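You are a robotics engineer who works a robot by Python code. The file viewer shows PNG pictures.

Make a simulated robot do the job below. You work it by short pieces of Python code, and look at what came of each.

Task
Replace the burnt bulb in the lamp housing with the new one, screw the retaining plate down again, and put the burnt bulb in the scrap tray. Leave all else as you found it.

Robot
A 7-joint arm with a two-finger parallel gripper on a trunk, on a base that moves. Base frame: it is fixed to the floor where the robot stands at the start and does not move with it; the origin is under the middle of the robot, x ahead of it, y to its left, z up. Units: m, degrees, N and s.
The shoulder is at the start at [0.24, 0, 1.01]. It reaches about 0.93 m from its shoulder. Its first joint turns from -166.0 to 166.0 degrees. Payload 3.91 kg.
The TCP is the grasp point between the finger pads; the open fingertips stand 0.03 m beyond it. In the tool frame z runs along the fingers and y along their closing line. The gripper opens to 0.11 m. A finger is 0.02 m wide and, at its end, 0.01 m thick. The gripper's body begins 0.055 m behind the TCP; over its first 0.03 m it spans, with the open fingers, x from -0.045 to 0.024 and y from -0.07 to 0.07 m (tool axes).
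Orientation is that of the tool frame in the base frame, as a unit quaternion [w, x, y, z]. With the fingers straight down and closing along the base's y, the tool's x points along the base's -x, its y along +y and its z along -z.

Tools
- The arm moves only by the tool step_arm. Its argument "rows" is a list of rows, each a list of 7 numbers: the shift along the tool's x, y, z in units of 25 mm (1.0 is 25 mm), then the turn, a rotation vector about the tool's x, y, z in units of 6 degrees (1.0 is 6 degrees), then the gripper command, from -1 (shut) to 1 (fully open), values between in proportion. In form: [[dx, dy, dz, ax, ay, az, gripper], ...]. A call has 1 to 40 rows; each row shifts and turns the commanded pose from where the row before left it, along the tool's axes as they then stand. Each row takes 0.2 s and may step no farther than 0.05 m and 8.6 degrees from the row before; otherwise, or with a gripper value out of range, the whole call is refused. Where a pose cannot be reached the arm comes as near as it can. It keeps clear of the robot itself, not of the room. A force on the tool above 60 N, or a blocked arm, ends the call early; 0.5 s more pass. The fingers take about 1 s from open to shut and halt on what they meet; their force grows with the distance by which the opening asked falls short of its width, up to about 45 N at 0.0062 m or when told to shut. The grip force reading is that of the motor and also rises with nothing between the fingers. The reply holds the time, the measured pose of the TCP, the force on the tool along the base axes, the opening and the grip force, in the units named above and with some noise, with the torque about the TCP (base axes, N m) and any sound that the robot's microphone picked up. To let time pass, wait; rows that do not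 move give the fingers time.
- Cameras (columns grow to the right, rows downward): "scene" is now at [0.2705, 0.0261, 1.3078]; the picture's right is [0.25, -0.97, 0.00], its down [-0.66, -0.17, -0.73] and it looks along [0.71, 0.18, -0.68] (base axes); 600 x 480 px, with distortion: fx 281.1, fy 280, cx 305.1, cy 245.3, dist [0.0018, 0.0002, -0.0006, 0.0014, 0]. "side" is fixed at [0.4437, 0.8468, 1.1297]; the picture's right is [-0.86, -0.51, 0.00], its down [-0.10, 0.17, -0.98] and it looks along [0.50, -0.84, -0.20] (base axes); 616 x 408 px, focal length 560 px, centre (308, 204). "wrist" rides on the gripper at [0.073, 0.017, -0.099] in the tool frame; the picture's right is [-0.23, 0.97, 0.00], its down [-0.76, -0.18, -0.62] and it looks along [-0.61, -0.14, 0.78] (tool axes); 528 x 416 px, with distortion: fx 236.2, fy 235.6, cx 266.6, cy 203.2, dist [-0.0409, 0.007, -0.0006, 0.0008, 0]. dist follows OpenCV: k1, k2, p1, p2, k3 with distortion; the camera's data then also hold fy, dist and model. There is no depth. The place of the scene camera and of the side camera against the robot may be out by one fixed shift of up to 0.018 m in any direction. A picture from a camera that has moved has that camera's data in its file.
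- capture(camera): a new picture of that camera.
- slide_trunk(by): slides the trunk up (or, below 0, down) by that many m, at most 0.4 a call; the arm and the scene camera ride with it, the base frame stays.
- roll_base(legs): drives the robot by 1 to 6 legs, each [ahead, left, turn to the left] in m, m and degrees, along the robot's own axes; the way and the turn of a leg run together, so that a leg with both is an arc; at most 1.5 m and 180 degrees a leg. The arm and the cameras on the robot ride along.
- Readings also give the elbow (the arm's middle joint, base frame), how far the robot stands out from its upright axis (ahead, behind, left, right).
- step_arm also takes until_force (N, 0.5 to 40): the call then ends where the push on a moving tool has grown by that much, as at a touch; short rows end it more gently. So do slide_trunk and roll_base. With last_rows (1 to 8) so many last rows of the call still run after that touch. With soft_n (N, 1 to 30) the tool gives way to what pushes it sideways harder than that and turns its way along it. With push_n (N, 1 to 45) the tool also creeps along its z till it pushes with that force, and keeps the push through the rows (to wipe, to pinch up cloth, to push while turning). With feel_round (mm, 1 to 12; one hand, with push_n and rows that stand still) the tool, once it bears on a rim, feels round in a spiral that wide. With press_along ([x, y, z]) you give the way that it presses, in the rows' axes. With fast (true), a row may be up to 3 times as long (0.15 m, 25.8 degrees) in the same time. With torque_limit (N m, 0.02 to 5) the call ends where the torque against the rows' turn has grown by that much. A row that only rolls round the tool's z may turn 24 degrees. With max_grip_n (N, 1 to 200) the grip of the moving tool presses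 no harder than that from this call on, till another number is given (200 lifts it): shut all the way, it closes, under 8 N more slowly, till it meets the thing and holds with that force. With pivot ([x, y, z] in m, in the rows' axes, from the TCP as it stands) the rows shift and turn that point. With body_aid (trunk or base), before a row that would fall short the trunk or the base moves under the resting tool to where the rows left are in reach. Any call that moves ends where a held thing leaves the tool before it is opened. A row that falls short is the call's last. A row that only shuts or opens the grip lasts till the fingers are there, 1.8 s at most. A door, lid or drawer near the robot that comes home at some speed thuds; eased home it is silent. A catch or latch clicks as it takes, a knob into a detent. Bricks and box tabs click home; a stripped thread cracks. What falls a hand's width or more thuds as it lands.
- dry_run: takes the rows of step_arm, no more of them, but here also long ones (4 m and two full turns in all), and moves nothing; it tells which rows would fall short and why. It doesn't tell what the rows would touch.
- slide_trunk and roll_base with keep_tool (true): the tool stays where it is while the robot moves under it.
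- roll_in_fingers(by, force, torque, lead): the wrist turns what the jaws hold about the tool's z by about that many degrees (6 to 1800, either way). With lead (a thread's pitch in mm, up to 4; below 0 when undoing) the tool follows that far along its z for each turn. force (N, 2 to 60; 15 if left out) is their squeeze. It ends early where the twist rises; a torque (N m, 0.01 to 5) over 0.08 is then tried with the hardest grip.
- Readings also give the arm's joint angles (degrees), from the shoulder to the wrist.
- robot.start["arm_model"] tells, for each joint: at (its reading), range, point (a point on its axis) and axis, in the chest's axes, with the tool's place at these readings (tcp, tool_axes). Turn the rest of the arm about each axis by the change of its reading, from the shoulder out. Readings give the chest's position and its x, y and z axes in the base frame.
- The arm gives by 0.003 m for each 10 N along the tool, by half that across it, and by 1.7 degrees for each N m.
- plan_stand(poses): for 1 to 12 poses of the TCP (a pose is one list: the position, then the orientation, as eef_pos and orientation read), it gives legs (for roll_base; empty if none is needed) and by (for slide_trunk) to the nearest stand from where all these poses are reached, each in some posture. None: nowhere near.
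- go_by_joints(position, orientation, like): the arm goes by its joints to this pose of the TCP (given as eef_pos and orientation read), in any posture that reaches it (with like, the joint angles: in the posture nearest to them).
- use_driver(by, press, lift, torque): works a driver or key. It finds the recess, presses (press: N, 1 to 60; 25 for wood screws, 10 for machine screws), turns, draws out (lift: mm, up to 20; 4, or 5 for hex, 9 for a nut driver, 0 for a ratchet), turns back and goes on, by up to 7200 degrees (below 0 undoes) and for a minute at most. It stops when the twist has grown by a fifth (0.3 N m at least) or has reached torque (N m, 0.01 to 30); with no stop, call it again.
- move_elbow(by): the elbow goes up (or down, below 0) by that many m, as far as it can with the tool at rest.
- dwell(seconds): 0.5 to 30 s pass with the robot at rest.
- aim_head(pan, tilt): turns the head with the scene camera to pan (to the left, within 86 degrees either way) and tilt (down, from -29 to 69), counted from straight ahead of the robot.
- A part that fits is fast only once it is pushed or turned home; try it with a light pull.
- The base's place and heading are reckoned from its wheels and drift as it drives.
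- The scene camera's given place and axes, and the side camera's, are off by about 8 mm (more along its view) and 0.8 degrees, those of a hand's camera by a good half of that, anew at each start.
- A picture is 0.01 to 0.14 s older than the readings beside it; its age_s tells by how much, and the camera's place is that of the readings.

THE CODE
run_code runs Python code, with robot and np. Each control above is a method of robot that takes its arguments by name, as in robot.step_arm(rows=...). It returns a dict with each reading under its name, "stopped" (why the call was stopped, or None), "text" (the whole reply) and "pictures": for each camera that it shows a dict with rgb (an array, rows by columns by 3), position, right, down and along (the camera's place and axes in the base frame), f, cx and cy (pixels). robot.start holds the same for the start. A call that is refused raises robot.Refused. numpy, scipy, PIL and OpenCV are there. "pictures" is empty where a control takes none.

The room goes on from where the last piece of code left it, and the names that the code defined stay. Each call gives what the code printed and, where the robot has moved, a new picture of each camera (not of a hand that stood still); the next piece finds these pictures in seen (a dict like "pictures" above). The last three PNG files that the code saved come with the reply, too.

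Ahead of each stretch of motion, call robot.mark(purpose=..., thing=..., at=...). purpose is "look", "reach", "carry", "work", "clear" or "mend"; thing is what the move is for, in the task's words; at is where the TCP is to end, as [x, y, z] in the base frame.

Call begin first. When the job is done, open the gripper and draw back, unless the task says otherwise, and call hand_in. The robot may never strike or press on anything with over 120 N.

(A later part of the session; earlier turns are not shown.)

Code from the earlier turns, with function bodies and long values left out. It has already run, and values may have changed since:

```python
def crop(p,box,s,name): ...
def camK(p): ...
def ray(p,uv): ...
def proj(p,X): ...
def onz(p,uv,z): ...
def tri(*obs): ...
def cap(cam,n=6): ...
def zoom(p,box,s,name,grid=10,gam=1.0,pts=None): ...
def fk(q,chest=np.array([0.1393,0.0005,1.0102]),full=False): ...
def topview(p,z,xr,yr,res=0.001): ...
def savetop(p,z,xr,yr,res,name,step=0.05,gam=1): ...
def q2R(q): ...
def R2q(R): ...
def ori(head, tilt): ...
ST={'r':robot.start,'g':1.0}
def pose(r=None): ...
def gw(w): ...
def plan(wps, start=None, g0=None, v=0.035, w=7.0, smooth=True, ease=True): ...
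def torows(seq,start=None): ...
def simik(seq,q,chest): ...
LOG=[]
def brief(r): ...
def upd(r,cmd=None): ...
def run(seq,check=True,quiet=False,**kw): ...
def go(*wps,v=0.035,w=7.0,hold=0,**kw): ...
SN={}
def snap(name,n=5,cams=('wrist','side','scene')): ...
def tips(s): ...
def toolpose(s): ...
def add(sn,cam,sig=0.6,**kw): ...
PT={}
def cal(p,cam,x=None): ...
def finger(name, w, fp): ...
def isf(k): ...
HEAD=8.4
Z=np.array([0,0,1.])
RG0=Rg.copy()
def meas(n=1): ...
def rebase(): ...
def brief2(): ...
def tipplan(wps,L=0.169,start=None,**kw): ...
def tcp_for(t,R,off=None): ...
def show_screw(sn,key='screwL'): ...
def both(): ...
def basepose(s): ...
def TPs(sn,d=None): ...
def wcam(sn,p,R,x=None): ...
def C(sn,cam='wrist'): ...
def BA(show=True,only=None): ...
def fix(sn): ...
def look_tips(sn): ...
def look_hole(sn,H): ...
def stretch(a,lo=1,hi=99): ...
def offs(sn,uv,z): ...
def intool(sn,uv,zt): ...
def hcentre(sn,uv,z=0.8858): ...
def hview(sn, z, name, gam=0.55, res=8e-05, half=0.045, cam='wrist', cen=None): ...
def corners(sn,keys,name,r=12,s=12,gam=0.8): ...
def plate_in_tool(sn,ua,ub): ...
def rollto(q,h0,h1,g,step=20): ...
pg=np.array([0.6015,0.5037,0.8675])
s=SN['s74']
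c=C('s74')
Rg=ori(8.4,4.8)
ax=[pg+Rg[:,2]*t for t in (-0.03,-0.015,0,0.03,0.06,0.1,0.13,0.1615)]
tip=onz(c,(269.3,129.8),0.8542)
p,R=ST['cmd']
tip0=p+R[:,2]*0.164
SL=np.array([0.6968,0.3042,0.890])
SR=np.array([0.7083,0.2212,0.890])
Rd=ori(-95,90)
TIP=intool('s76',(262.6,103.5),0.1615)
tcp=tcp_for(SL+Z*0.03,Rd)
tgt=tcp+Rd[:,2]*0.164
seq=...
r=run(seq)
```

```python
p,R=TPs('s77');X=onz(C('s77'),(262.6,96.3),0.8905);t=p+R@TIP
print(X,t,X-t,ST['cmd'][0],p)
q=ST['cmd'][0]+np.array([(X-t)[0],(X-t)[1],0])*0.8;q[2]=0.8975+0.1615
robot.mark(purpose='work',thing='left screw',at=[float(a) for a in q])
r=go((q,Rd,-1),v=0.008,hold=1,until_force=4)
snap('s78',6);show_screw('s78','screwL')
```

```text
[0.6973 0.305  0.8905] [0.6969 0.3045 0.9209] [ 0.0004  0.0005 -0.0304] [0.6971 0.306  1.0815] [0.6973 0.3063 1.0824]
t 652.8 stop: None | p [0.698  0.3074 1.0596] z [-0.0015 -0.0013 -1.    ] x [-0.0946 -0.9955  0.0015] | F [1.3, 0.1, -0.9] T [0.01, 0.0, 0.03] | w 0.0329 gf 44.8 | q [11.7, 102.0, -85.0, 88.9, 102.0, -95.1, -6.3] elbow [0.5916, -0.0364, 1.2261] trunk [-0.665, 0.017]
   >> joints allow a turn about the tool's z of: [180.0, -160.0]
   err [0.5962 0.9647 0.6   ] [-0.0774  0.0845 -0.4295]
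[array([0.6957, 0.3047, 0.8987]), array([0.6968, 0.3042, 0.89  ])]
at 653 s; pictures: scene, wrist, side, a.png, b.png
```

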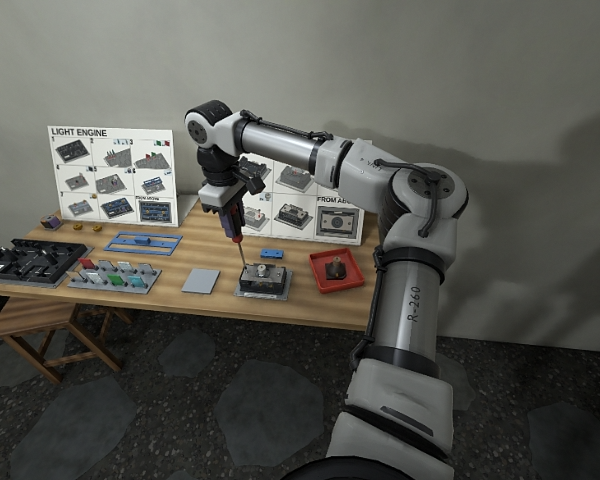

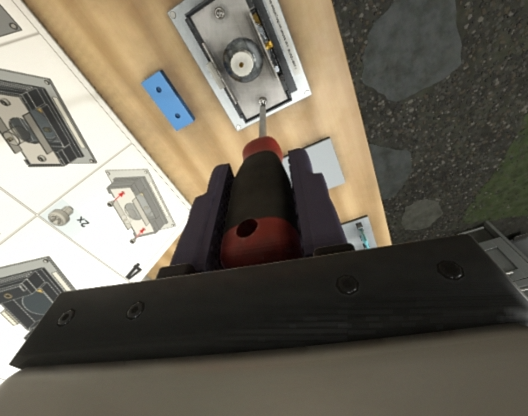

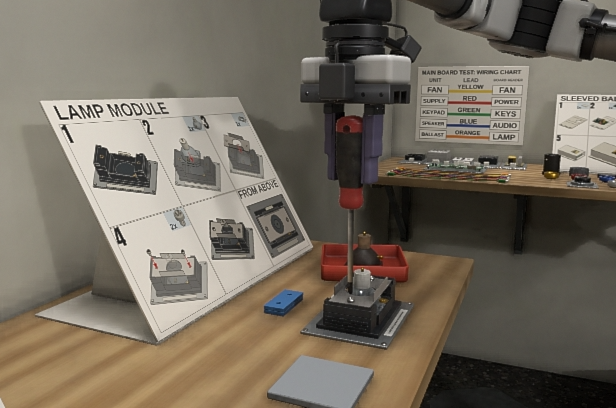

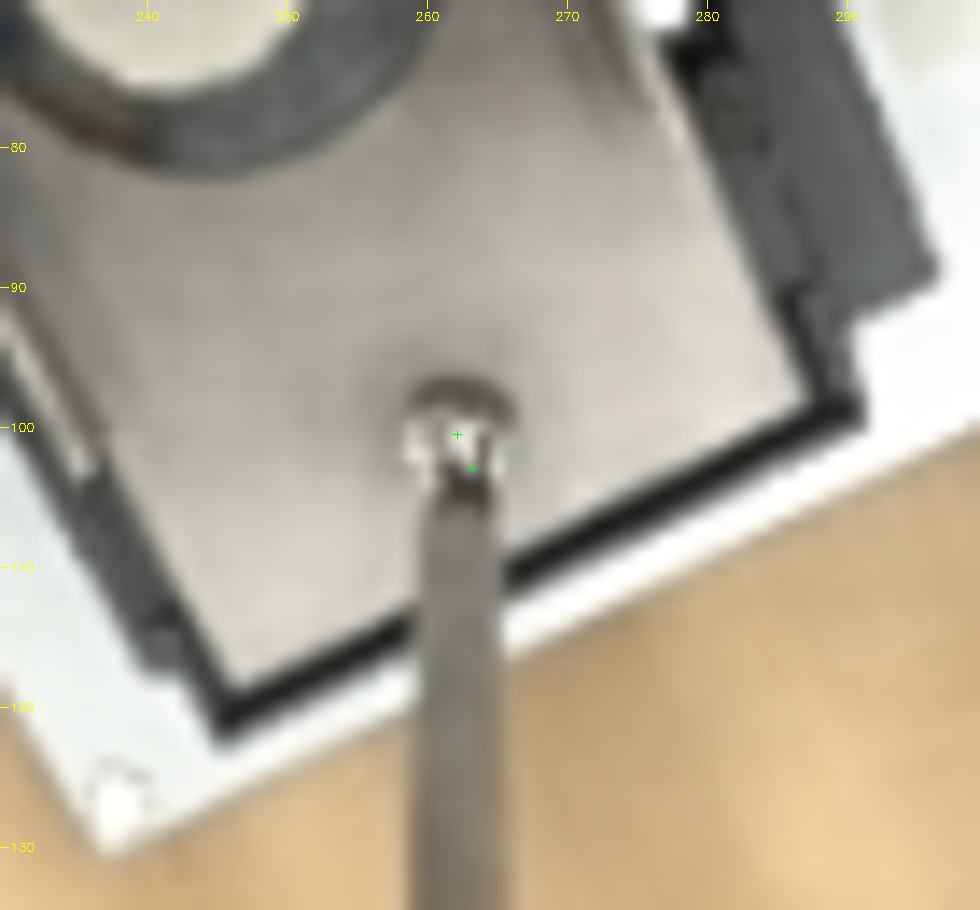

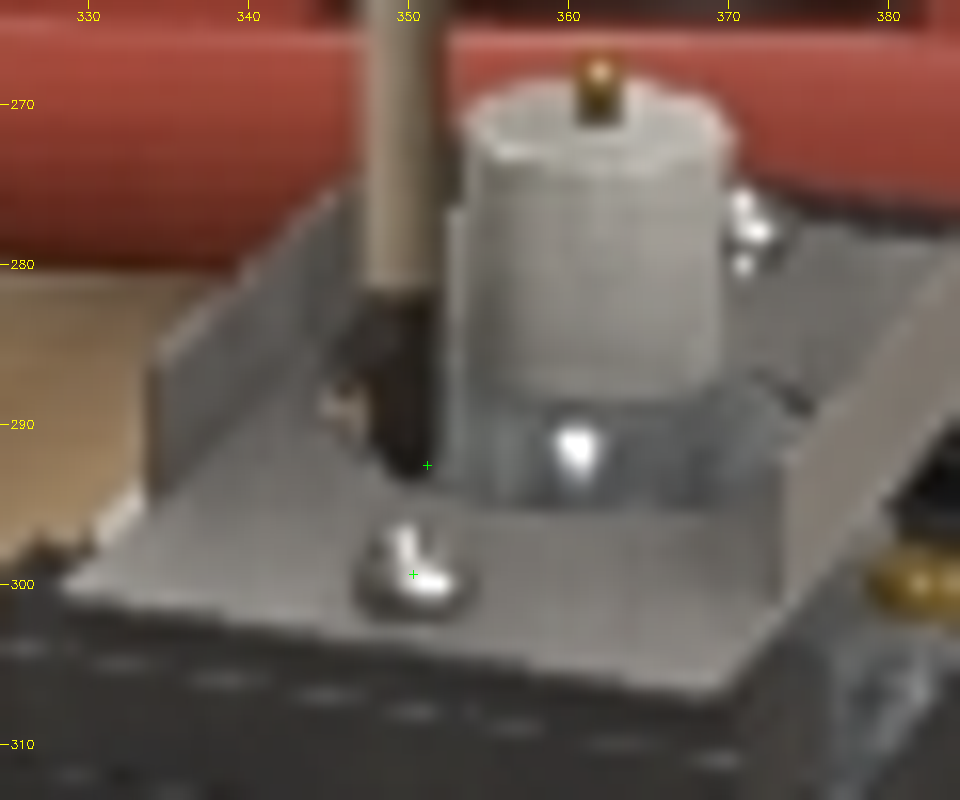

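```python
print(LOG[17]['text'].split('head pan')[-1]);print(LOG[20]['text'].split('head pan')[-1])
r=robot.use_driver(by=900,press=10,lift=4);upd(r);brief(r)
snap('s79',6);show_screw('s79','screwL')
```

```text
, tilt: [14.6, 42.8]
turned: -171.0
, tilt: [14.6, 42.8]
turned: -179.0
t 705.9 stop: the twist has grown | p [0.698  0.3044 1.0511] z [ 0.0069  0.0045 -1.    ] x [-0.7912 -0.6116 -0.0082] | F [-0.2, -0.2, 2.5] T [-0.03, 0.09, -0.04] | w 0.0326 gf 44.1 | q [11.3, 94.6, -78.5, 90.0, 94.3, -101.2, 41.9] elbow [0.5977, -0.0354, 1.1802] trunk [-0.66, 0.022]
   >> turned: 378.0
   >> stopped: the twist has grown
[array([0.6959, 0.3042, 0.8893]), array([0.6968, 0.3042, 0.89  ])]
at 706 s; pictures: scene, wrist, side, a.png, b.png
```

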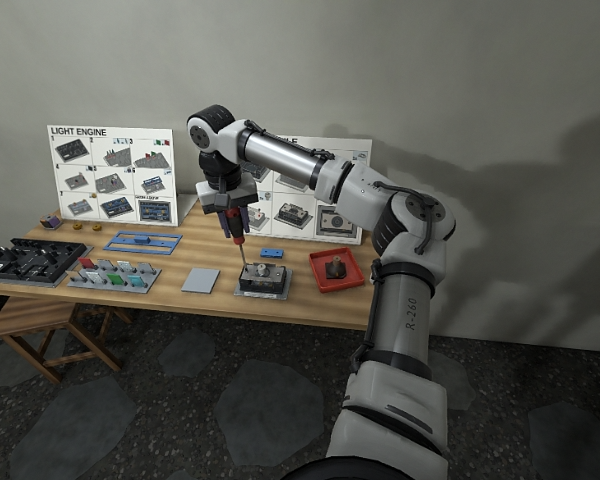

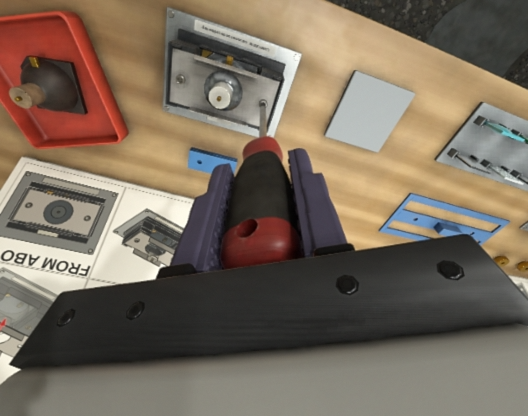

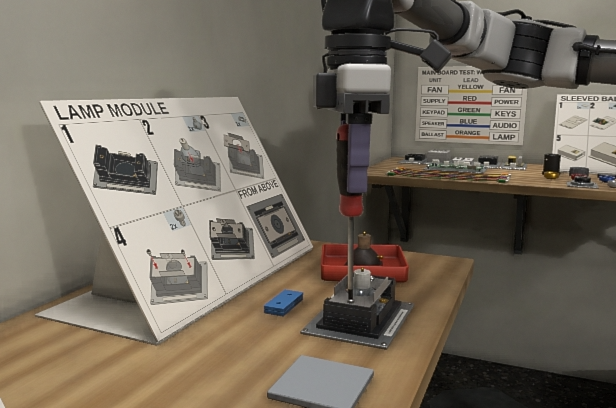

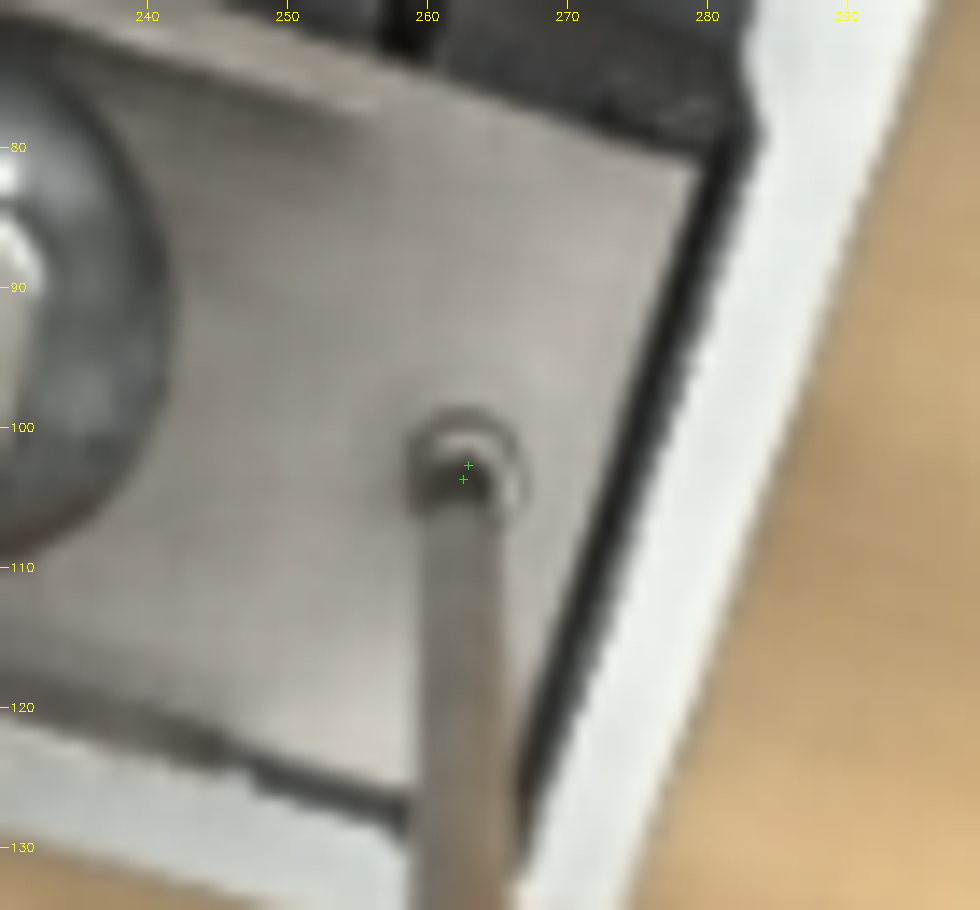

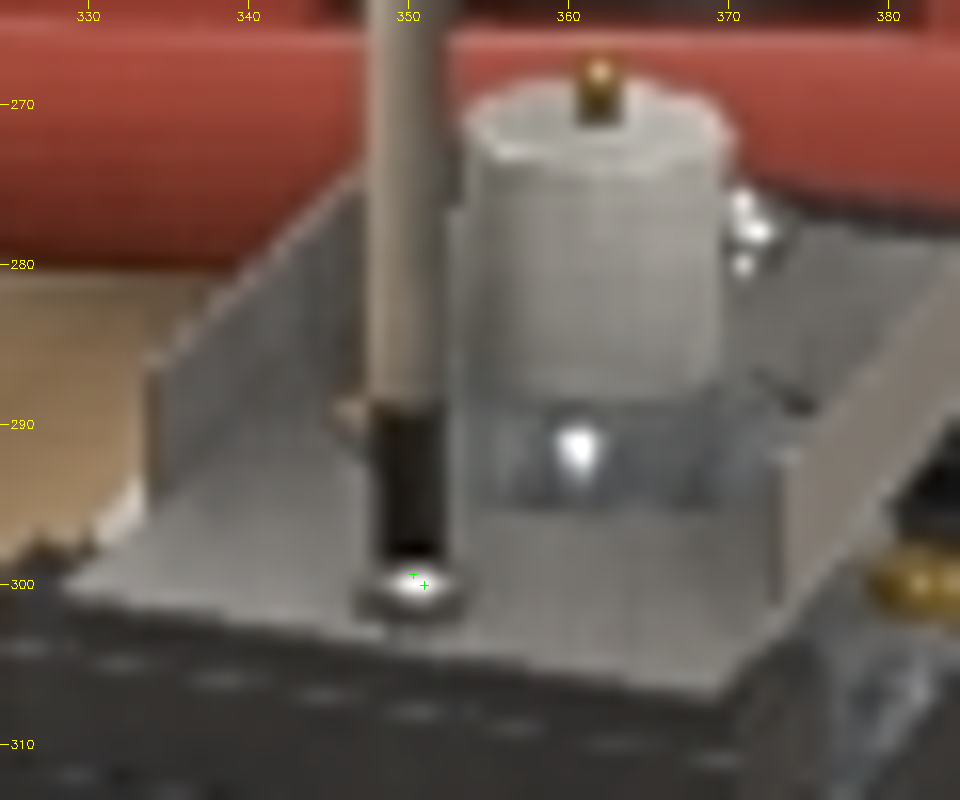

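```python
ST['cmd']=both();p,R=ST['cmd']
h0=np.degrees(np.arctan2(R[1,0],R[0,0]));print(h0)
Rr=ori(-110,90)
tR=tcp_for(np.array([SR[0],SR[1],0.8985]),Rr)
robot.mark(purpose='carry',thing='screwdriver',at=[float(a) for a in tR])
r=go((p+Z*0.012,R,-1),(np.array([p[0]+0.001,p[1]-0.008,0.935+0.1615]),ori(h0+5,90),-1),(np.array([tR[0]-0.001,tR[1]+0.008,0.935+0.1615]),ori(-114,90),-1),(tR+Z*0.018,Rr,-1),(tR,Rr,-1),v=0.014,w=6,hold=1)
snap('s80',6);show_screw('s80','screwR')
```

```text
-142.2233828366702
t 708.8 stop: None | p [0.7087 0.2234 1.0599] z [ 0.0011 -0.0016 -1.    ] x [-0.3438 -0.939   0.0011] | F [0.3, -0.2, -0.9] T [-0.02, 0.01, 0.01] | w 0.0326 gf 44.3 | q [23.2, 97.7, -79.7, 96.4, 98.8, -99.3, 4.6] elbow [0.578, -0.1087, 1.2012] trunk [-0.66, 0.022]
   >> joints allow a turn about the tool's z of: [170.0, -170.0]
   err [-0.3641  0.5034 -0.1   ] [-0.0938 -0.0657 -0.1098]
[array([0.7071, 0.2231, 0.8978]), array([0.7083, 0.2212, 0.89  ])]
at 709 s; pictures: scene, wrist, side, a.png, b.png
```

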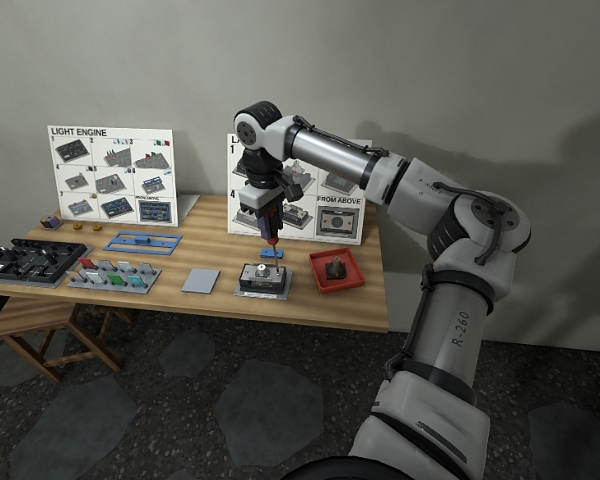

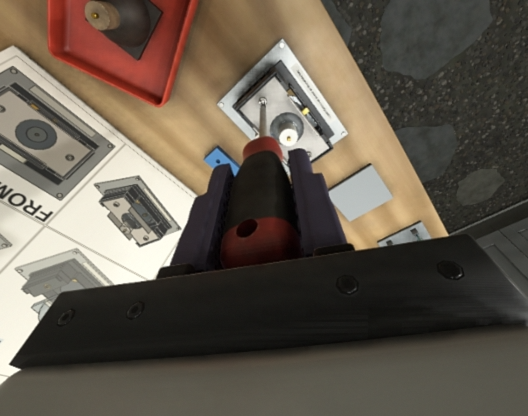

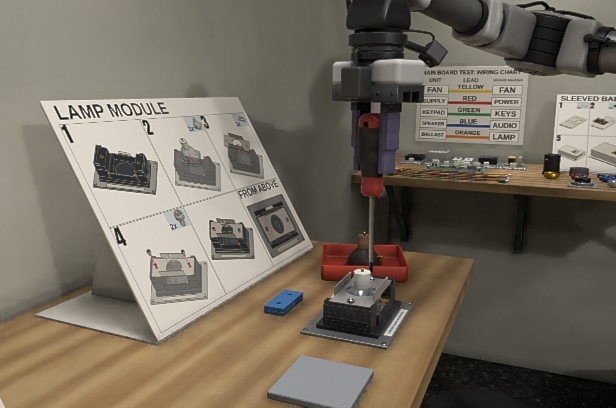

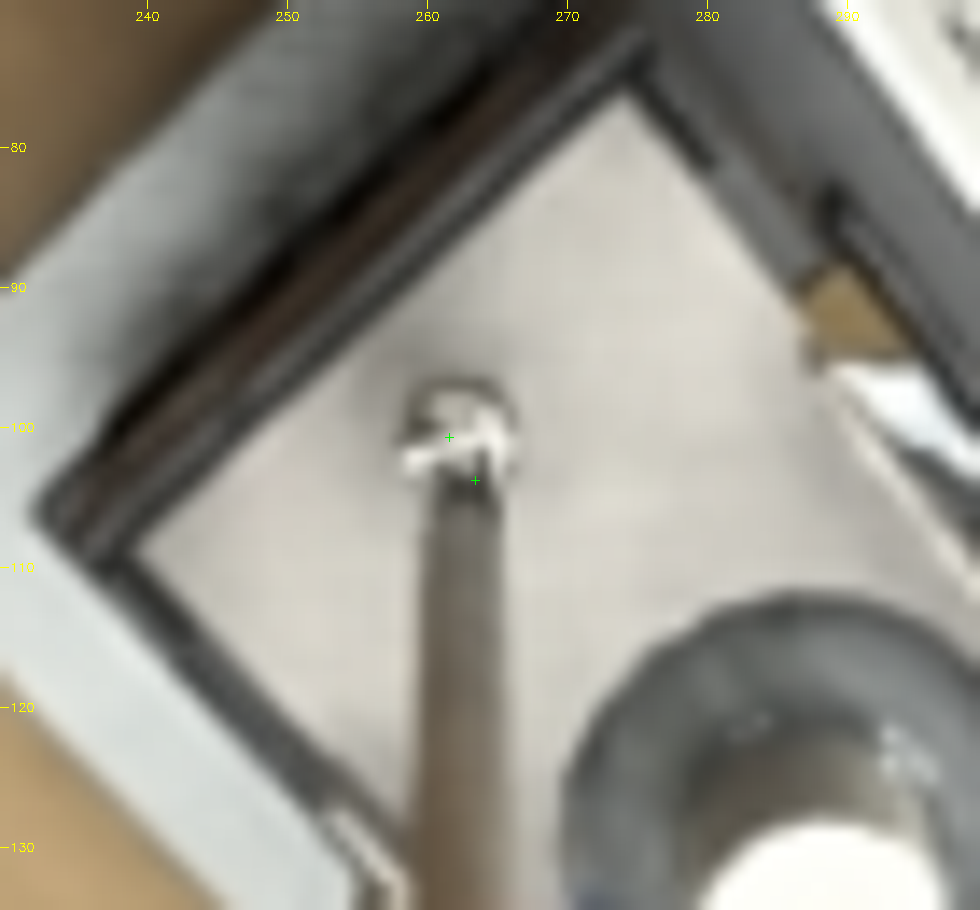

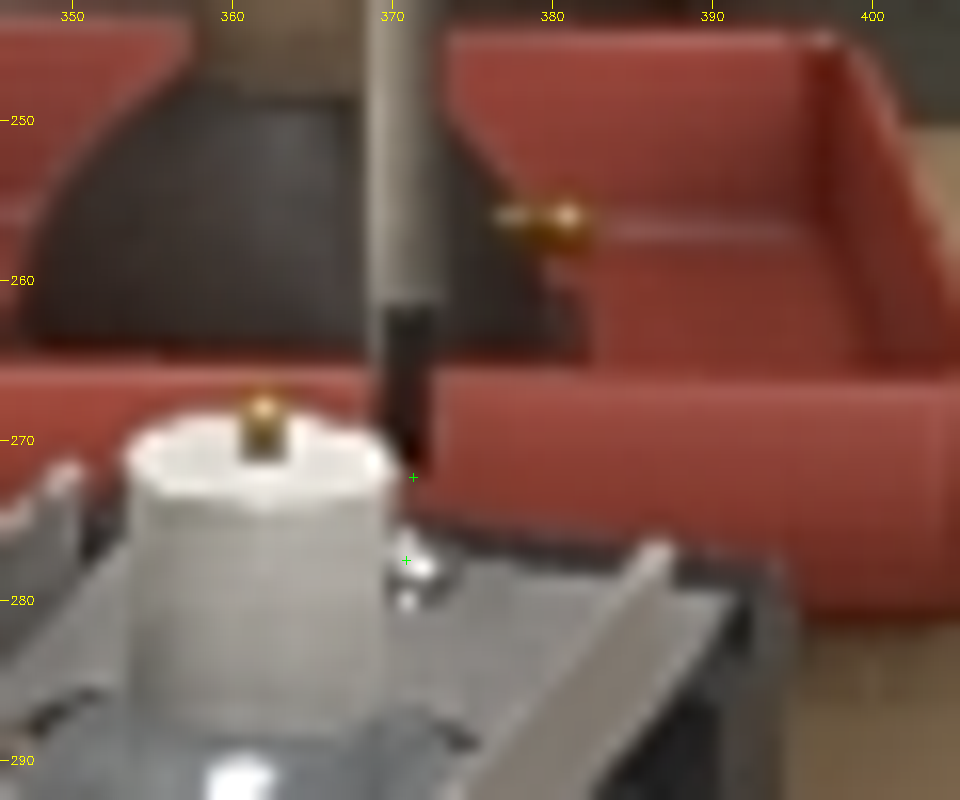

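```python
robot.mark(purpose='work',thing='right screw',at=[float(tR[0]),float(tR[1]),1.051])
r=robot.use_driver(by=1080,press=10,lift=4);upd(r);brief(r)
snap('s81',6);show_screw('s81','screwR')
```

```text
t 765.1 stop: the twist has grown | p [0.7087 0.2211 1.0513] z [ 0.009   0.0082 -0.9999] x [-0.4146 -0.91   -0.0112] | F [-1.3, -0.2, -0.4] T [-0.01, 0.1, 0.02] | w 0.0326 gf 44.1 | q [23.5, 95.9, -77.8, 97.1, 97.1, -100.7, 9.3] elbow [0.5823, -0.1111, 1.1789] trunk [-0.652, 0.031]
   >> turned: 445.0
   >> stopped: the twist has grown
[array([0.7092, 0.2209, 0.8904]), array([0.7083, 0.2212, 0.89  ])]
at 765 s; pictures: scene, wrist, side, a.png, b.png
```

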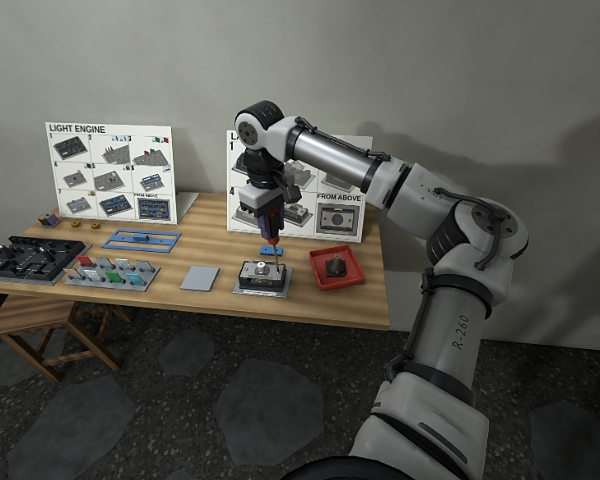

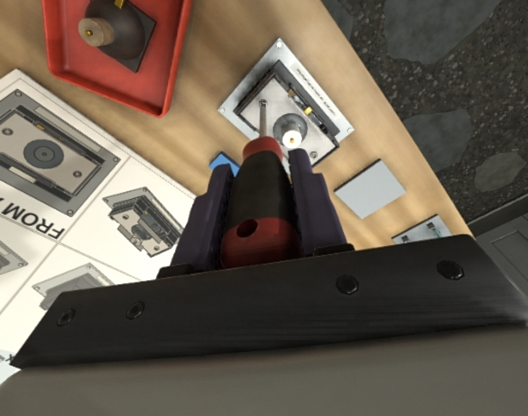

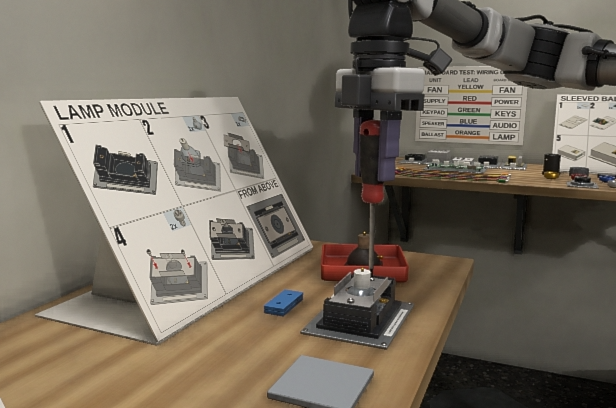

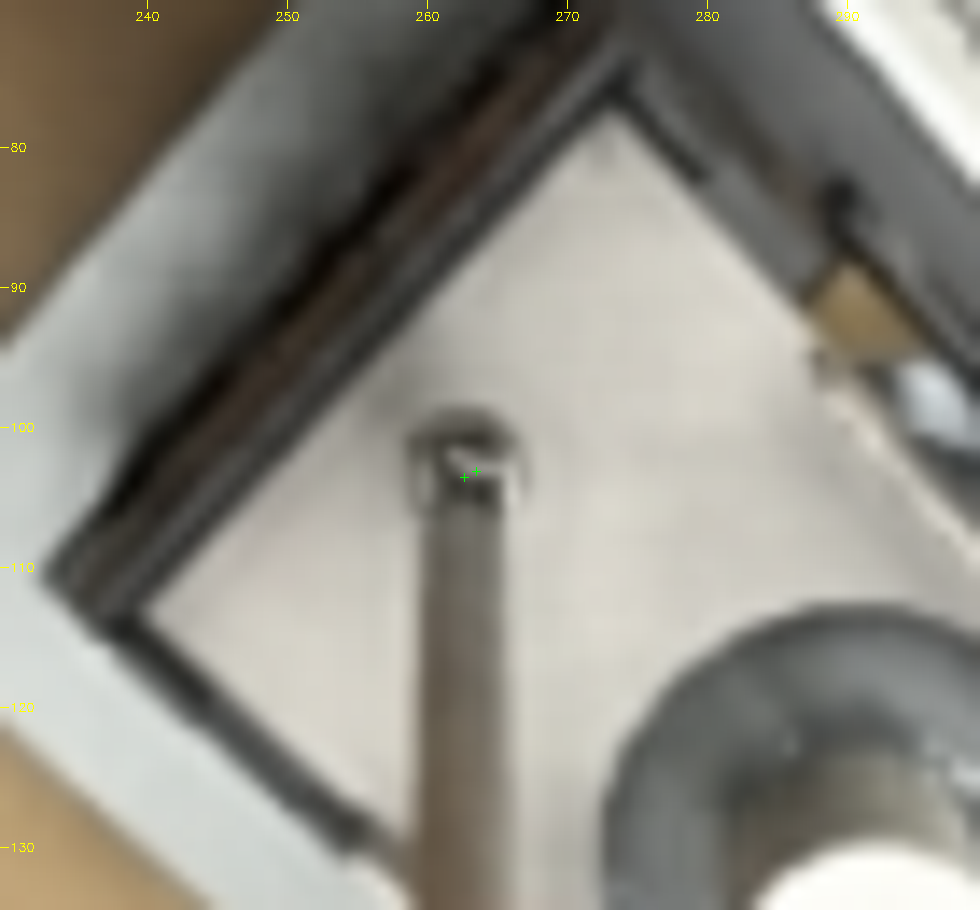

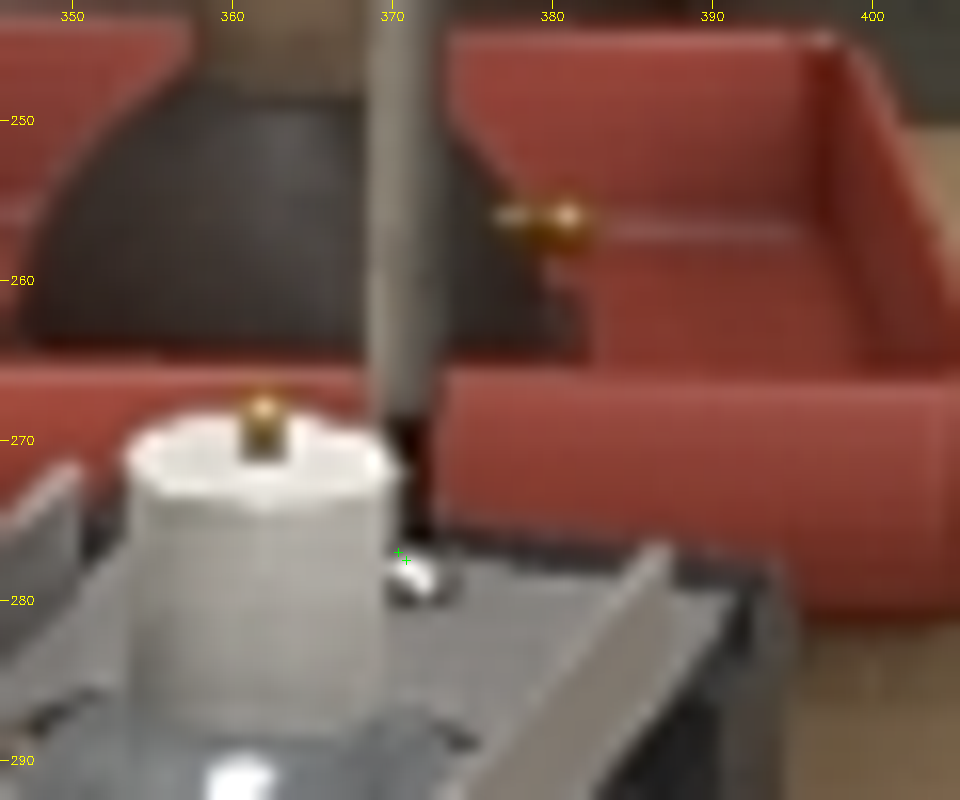

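```python
ST['cmd']=both();p,R=ST['cmd']
h0=np.degrees(np.arctan2(R[1,0],R[0,0]));print(h0)
pp=np.array([0.6015,0.5035,0.8675]);Rp=ori(8.4,4.8)
robot.mark(purpose='carry',thing='screwdriver',at=[float(a) for a in pp])
r=go((p+Z*0.012,R,-1),(np.array([p[0],p[1]+0.004,0.942+0.1615]),ori(h0+14,90),-1),(np.array([0.706,0.262,0.955+0.1615]),ori(-80,90),-1),v=0.016,w=6)
snap('s82',10)
box=(335,260,395,312)
zoom(SN['s82']['side'],box,18,'a.png',gam=0.8,grid=5)
zoom(SN['s1']['side'],box,18,'b.png',gam=0.8,grid=5)
```

```text
-114.38670199315173
t 767.2 stop: None | p [0.7056 0.2634 1.1151] z [ 0.0018 -0.0041 -1.    ] x [ 0.176  -0.9844  0.0044] | F [-0.2, 0.1, -0.3] T [0.02, -0.01, 0.02] | w 0.0326 gf 44.4 | q [16.7, 104.0, -78.5, 89.0, 104.0, -101.6, -25.0] elbow [0.5812, -0.064, 1.2418] trunk [-0.66, 0.023]
   >> joints allow a turn about the tool's z of: [200.0, -140.0]
   err [-0.4  1.4 -1.4] [-0.235  -0.1019  0.1395]
at 767 s; pictures: scene, wrist, side, a.png, b.png
```

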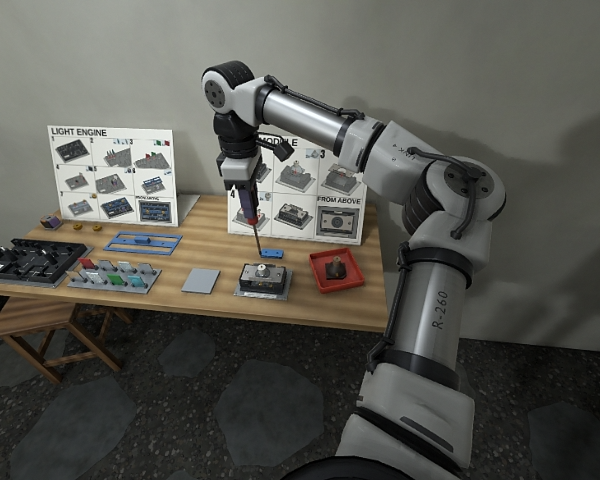

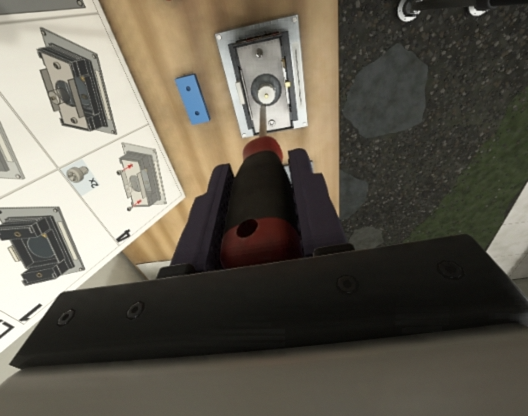

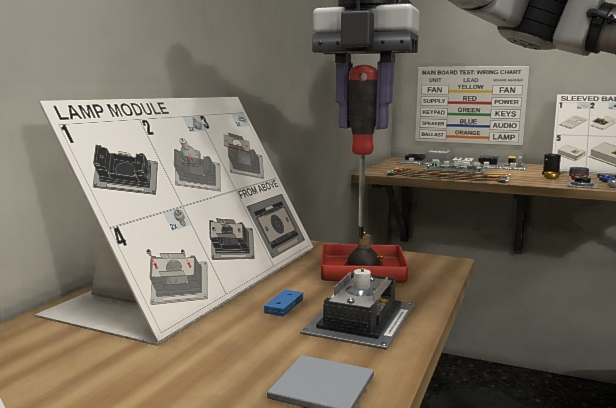

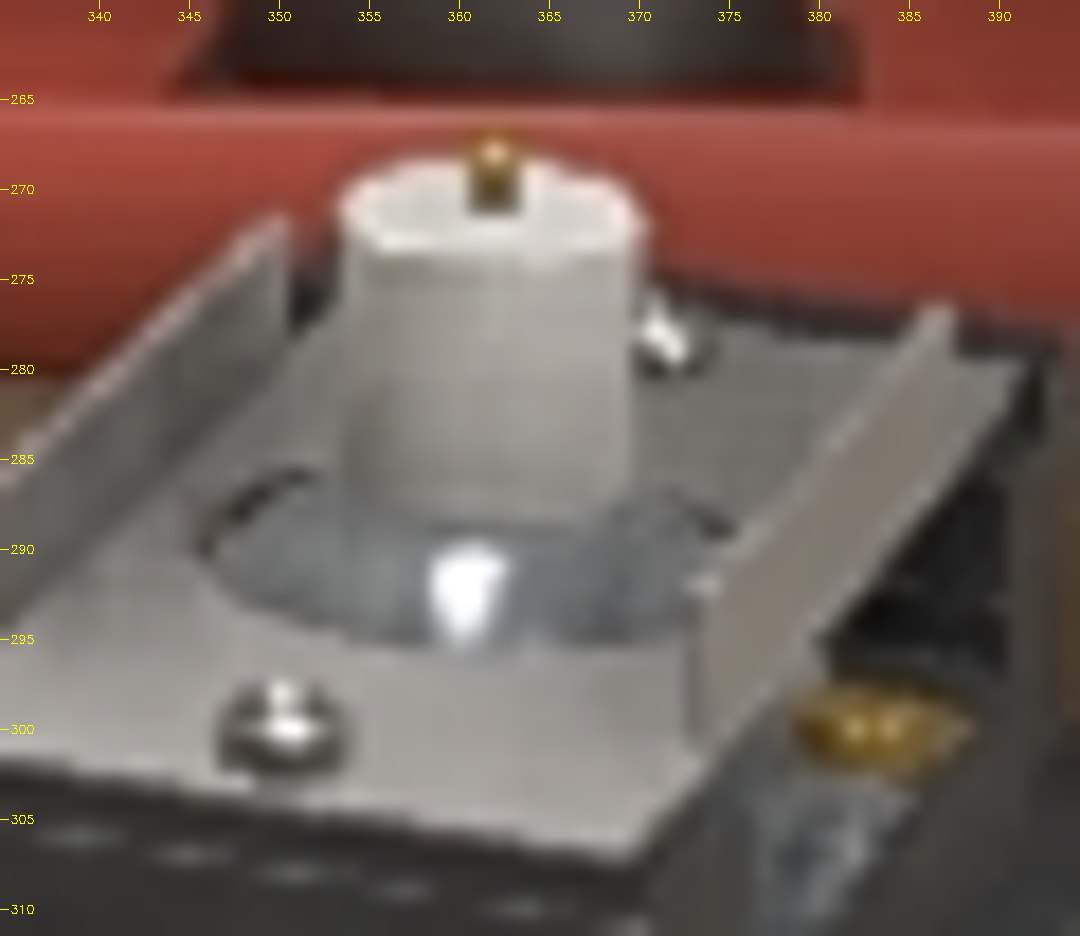

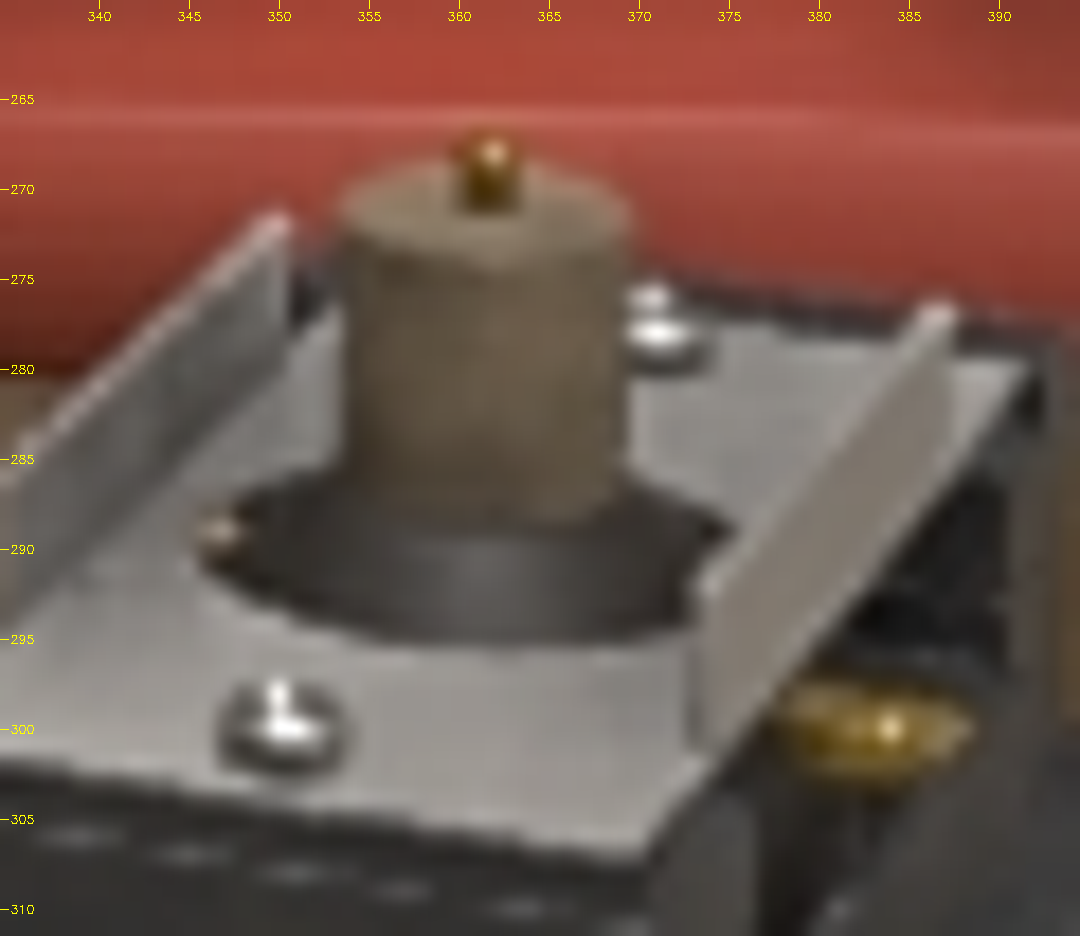

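```python
tipP=pp+Rp[:,2]*0.164
seq=tipplan([([0.718,0.35,0.96],ori(-40,86),None),([0.74,0.44,0.955],ori(HEAD-12,72),None),([0.755,0.52,0.915],ori(HEAD,45),None),(tipP+Z*0.03,ori(HEAD,12),None),(tipP+Z*0.007,Rp,None)],L=0.164,v=0.018,w=5)
print(len(seq))
r=run(seq)
if not r['stopped']:
    q=ST['cmd'][0]
    r=run([[q-Z*0.002*i,Rp,-1] for i in range(1,7)],until_force=2.5)
    snap('s83',4)
```

```text
32
t 774.0 stop: None | p [0.6019 0.5026 0.8717] z [ 0.9853  0.1491 -0.0836] x [0.0827 0.0119 0.9965] | F [0.0, 0.3, -0.5] T [0.0, 0.07, -0.04] | w 0.0326 gf 43.8 | q [-34.5, 90.4, -130.8, 89.6, 21.5, -105.3, -45.3] elbow [0.5239, 0.2287, 1.1251] trunk [-0.66, 0.023]
   >> joints allow a turn about the tool's z of: [270.0, -140.0]
   err [ 0.4 -0.9 -2.8] [ 0.0361 -0.0018  0.2031]
t 775.4 stop: stopped in row 5: the force on the tool changed by as much as was asked; the commanded pose now lies on the row's line, as far along as the tool got | p [0.6007 0.503  0.869 ] z [ 0.985   0.1491 -0.0864] x [0.0855 0.0121 0.9963] | F [0.1, 0.0, -0.9] T [-0.06, 0.05, 0.02] | w 0.0326 gf 44.4 | q [-35.2, 89.1, -131.5, 88.1, 21.2, -104.9, -44.7] elbow [0.5151, 0.2295, 1.1245] trunk [-0.668, 0.014]
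   >> joints allow a turn about the tool's z of: [270.0, -140.0]
   >> stopped in row 5: the force on the tool changed by as much as was asked; the commanded pose now lies on the row's line, as far along as the tool got
   err [-0.8 -0.5  6.5] [0.0242 0.1597 0.2026]
at 775 s; pictures: scene, wrist, side
```

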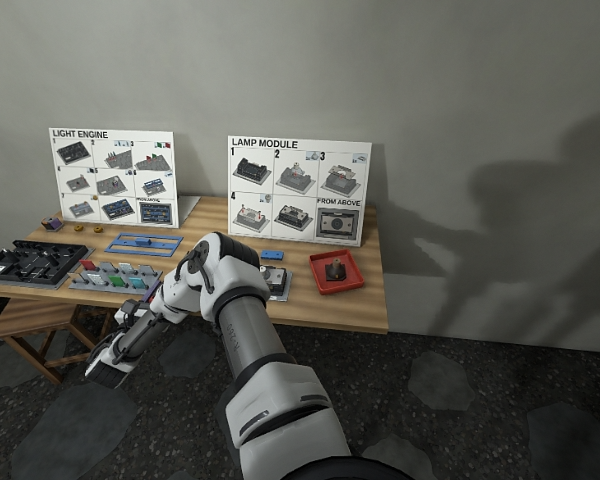

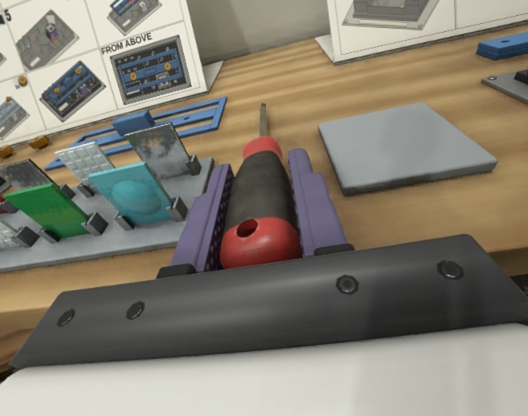

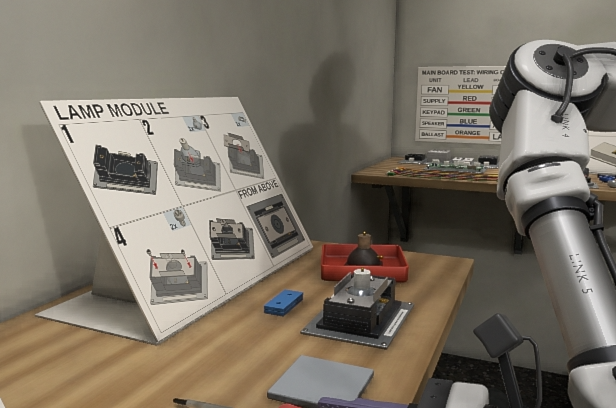

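```python
ST['cmd']=both();p,R=ST['cmd'];print(p)
pe=np.array([0.593,0.5018,0.8838]);Re=ori(8.4,50)
robot.mark(purpose='reach',thing='screwdriver',at=[float(a) for a in pe])
g=gw(0.046)
r=run([[p,R,g]]*2,quiet=True);print(r['width'])
wps=[]
for th in (15,27,39,50):
    f=(th-4.8)/(50-4.8);t=np.radians(th)
    q=np.array([0.6012,0.5033,0])*(1-f)+pe*f;q[2]=0.8553+0.03*np.sin(t)+0.01*np.cos(t)+0.0005*(1-f)-0.0005*f
    wps.append((q,ori(8.4,th),g))
r=go(*wps,w=5,until_force=6)
snap('s84',4)
c=C('s84');ax=[np.array([0.6012,0.5035,0.8675])+Rp[:,2]*t for t in (-0.03,-0.015,0,0.03,0.06,0.1,0.13,0.1615)]
zoom(SN['s84']['wrist'],(170,140,370,300),6,'a.png',pts=proj(c,ax),gam=0.7)
zoom(SN['s4']['wrist'],(170,140,370,300),6,'b.png',gam=0.7)
```

```text
[0.6011 0.5033 0.8696]
0.0455
t 779.2 stop: None | p [0.5933 0.5025 0.8822] z [ 0.639   0.0944 -0.7634] x [0.7542 0.1184 0.6459] | F [0.1, 0.1, 0.4] T [-0.03, 0.03, -0.01] | w 0.0455 gf 0.0 | q [-20.5, 91.9, -109.0, 93.4, 52.1, -84.9, -66.7] elbow [0.566, 0.1589, 1.1569] trunk [-0.668, 0.014]
   >> joints allow a turn about the tool's z of: [300.0, -120.0]
   err [ 0.3     0.7    -2.0092] [-0.2186 -0.267   0.3042]
at 779 s; pictures: scene, wrist, side, a.png, b.png
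```

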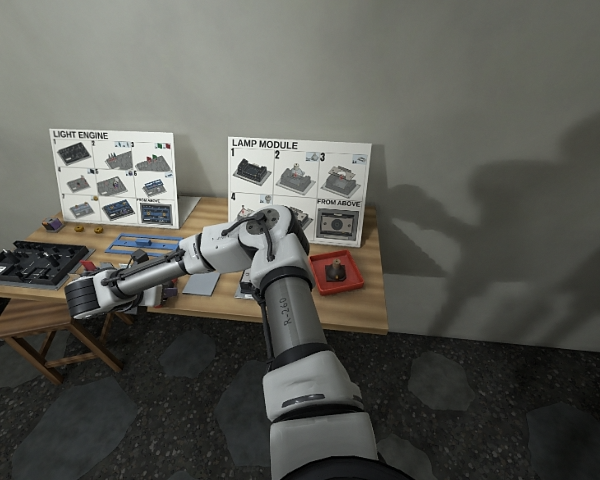

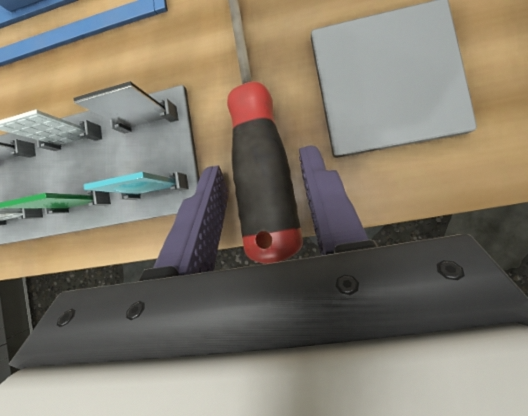

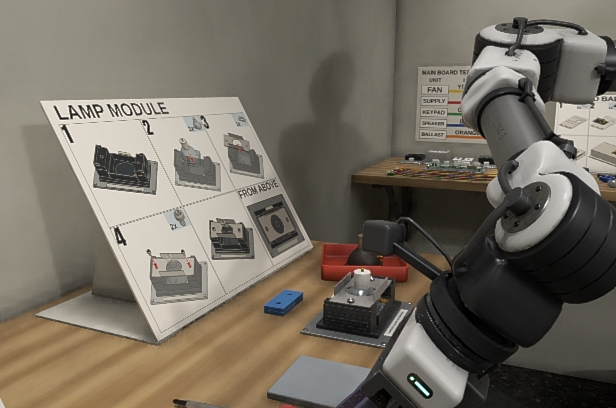

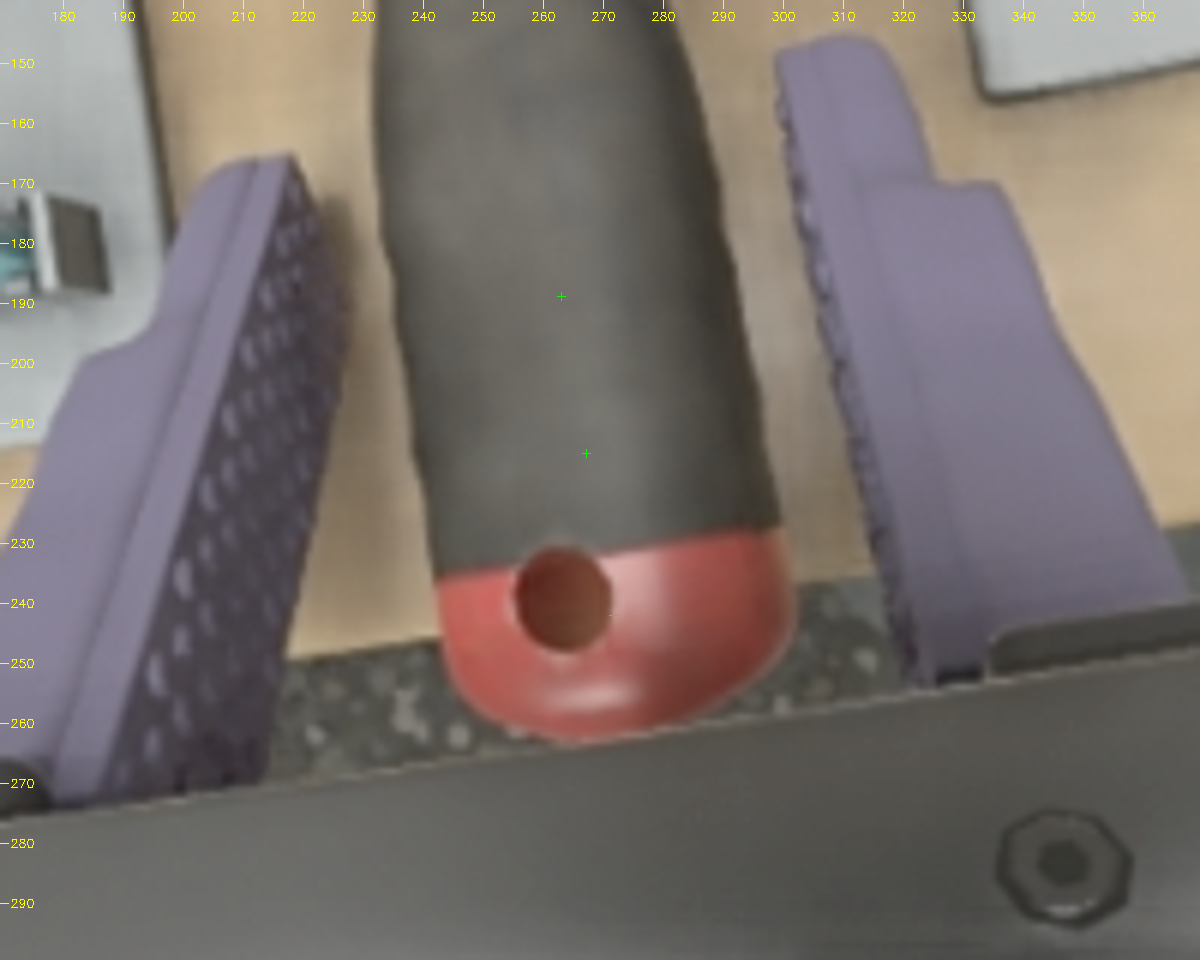

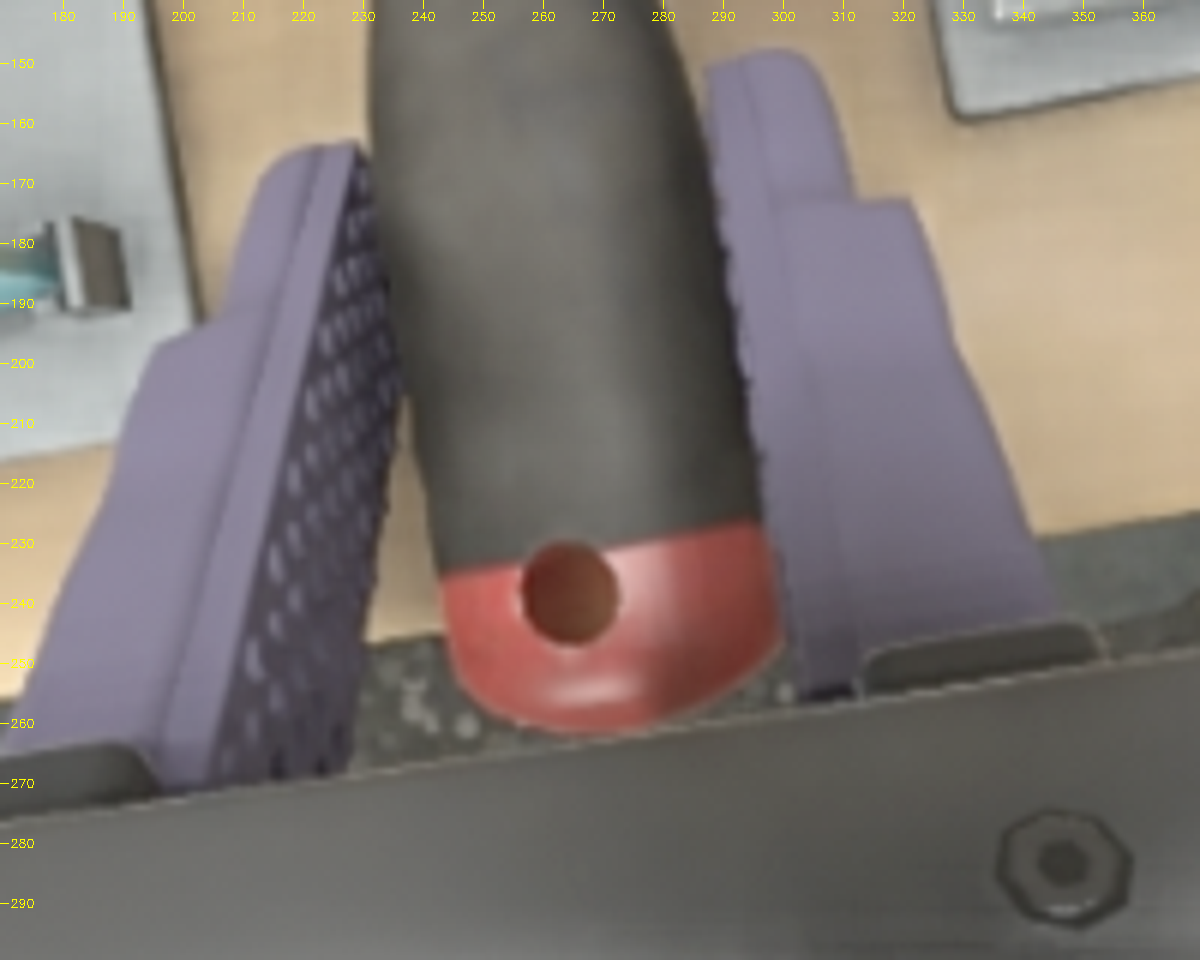

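```python
ST['cmd']=ST['cmd'] or both();p,R=ST['cmd']
r=run([[p,R,-1]]*3,max_grip_n=200,quiet=True);print(r['width'],r['gripper_force'],r['ft_force'])
pf=np.array([0.8245,0.5338,0.8835])
robot.mark(purpose='carry',thing='screwdriver',at=[float(a) for a in pf])
if 0.030<r['width']<0.035:
    seq=plan([(p+Z*0.012,R,-1)],v=0.004,ease=False)
    seq+=plan([(p+np.array([0.012,0.002,0.05]),R,-1),(pf+np.array([-0.03,-0.003,0.05]),ori(3.5,50),-1),(pf+Z*0.02,RG0,-1),(pf+Z*0.008,RG0,-1)],start=(seq[-1][0],seq[-1][1]),v=0.022)
    r=run(seq)
    snap('s85',4)
```

```text
0.0324 44.7 [-0.5, 0.4, 0.1]
t 784.5 stop: None | p [0.8248 0.5345 0.8903] z [ 0.6485  0.0323 -0.7605] x [0.7594 0.0414 0.6493] | F [0.0, 0.4, -2.1] T [-0.01, 0.06, 0.05] | w 0.0324 gf 45.1 | q [-31.1, 84.1, -102.6, 37.3, 55.8, -64.8, -101.1] elbow [0.528, 0.2141, 1.1206] trunk [-0.668, 0.014]
   >> joints allow a turn about the tool's z of: [280.0, -70.0]
   err [ 0.3  0.7 -1.2] [-0.1062 -0.4976  0.2056]
at 784 s; pictures: scene, wrist, side
```

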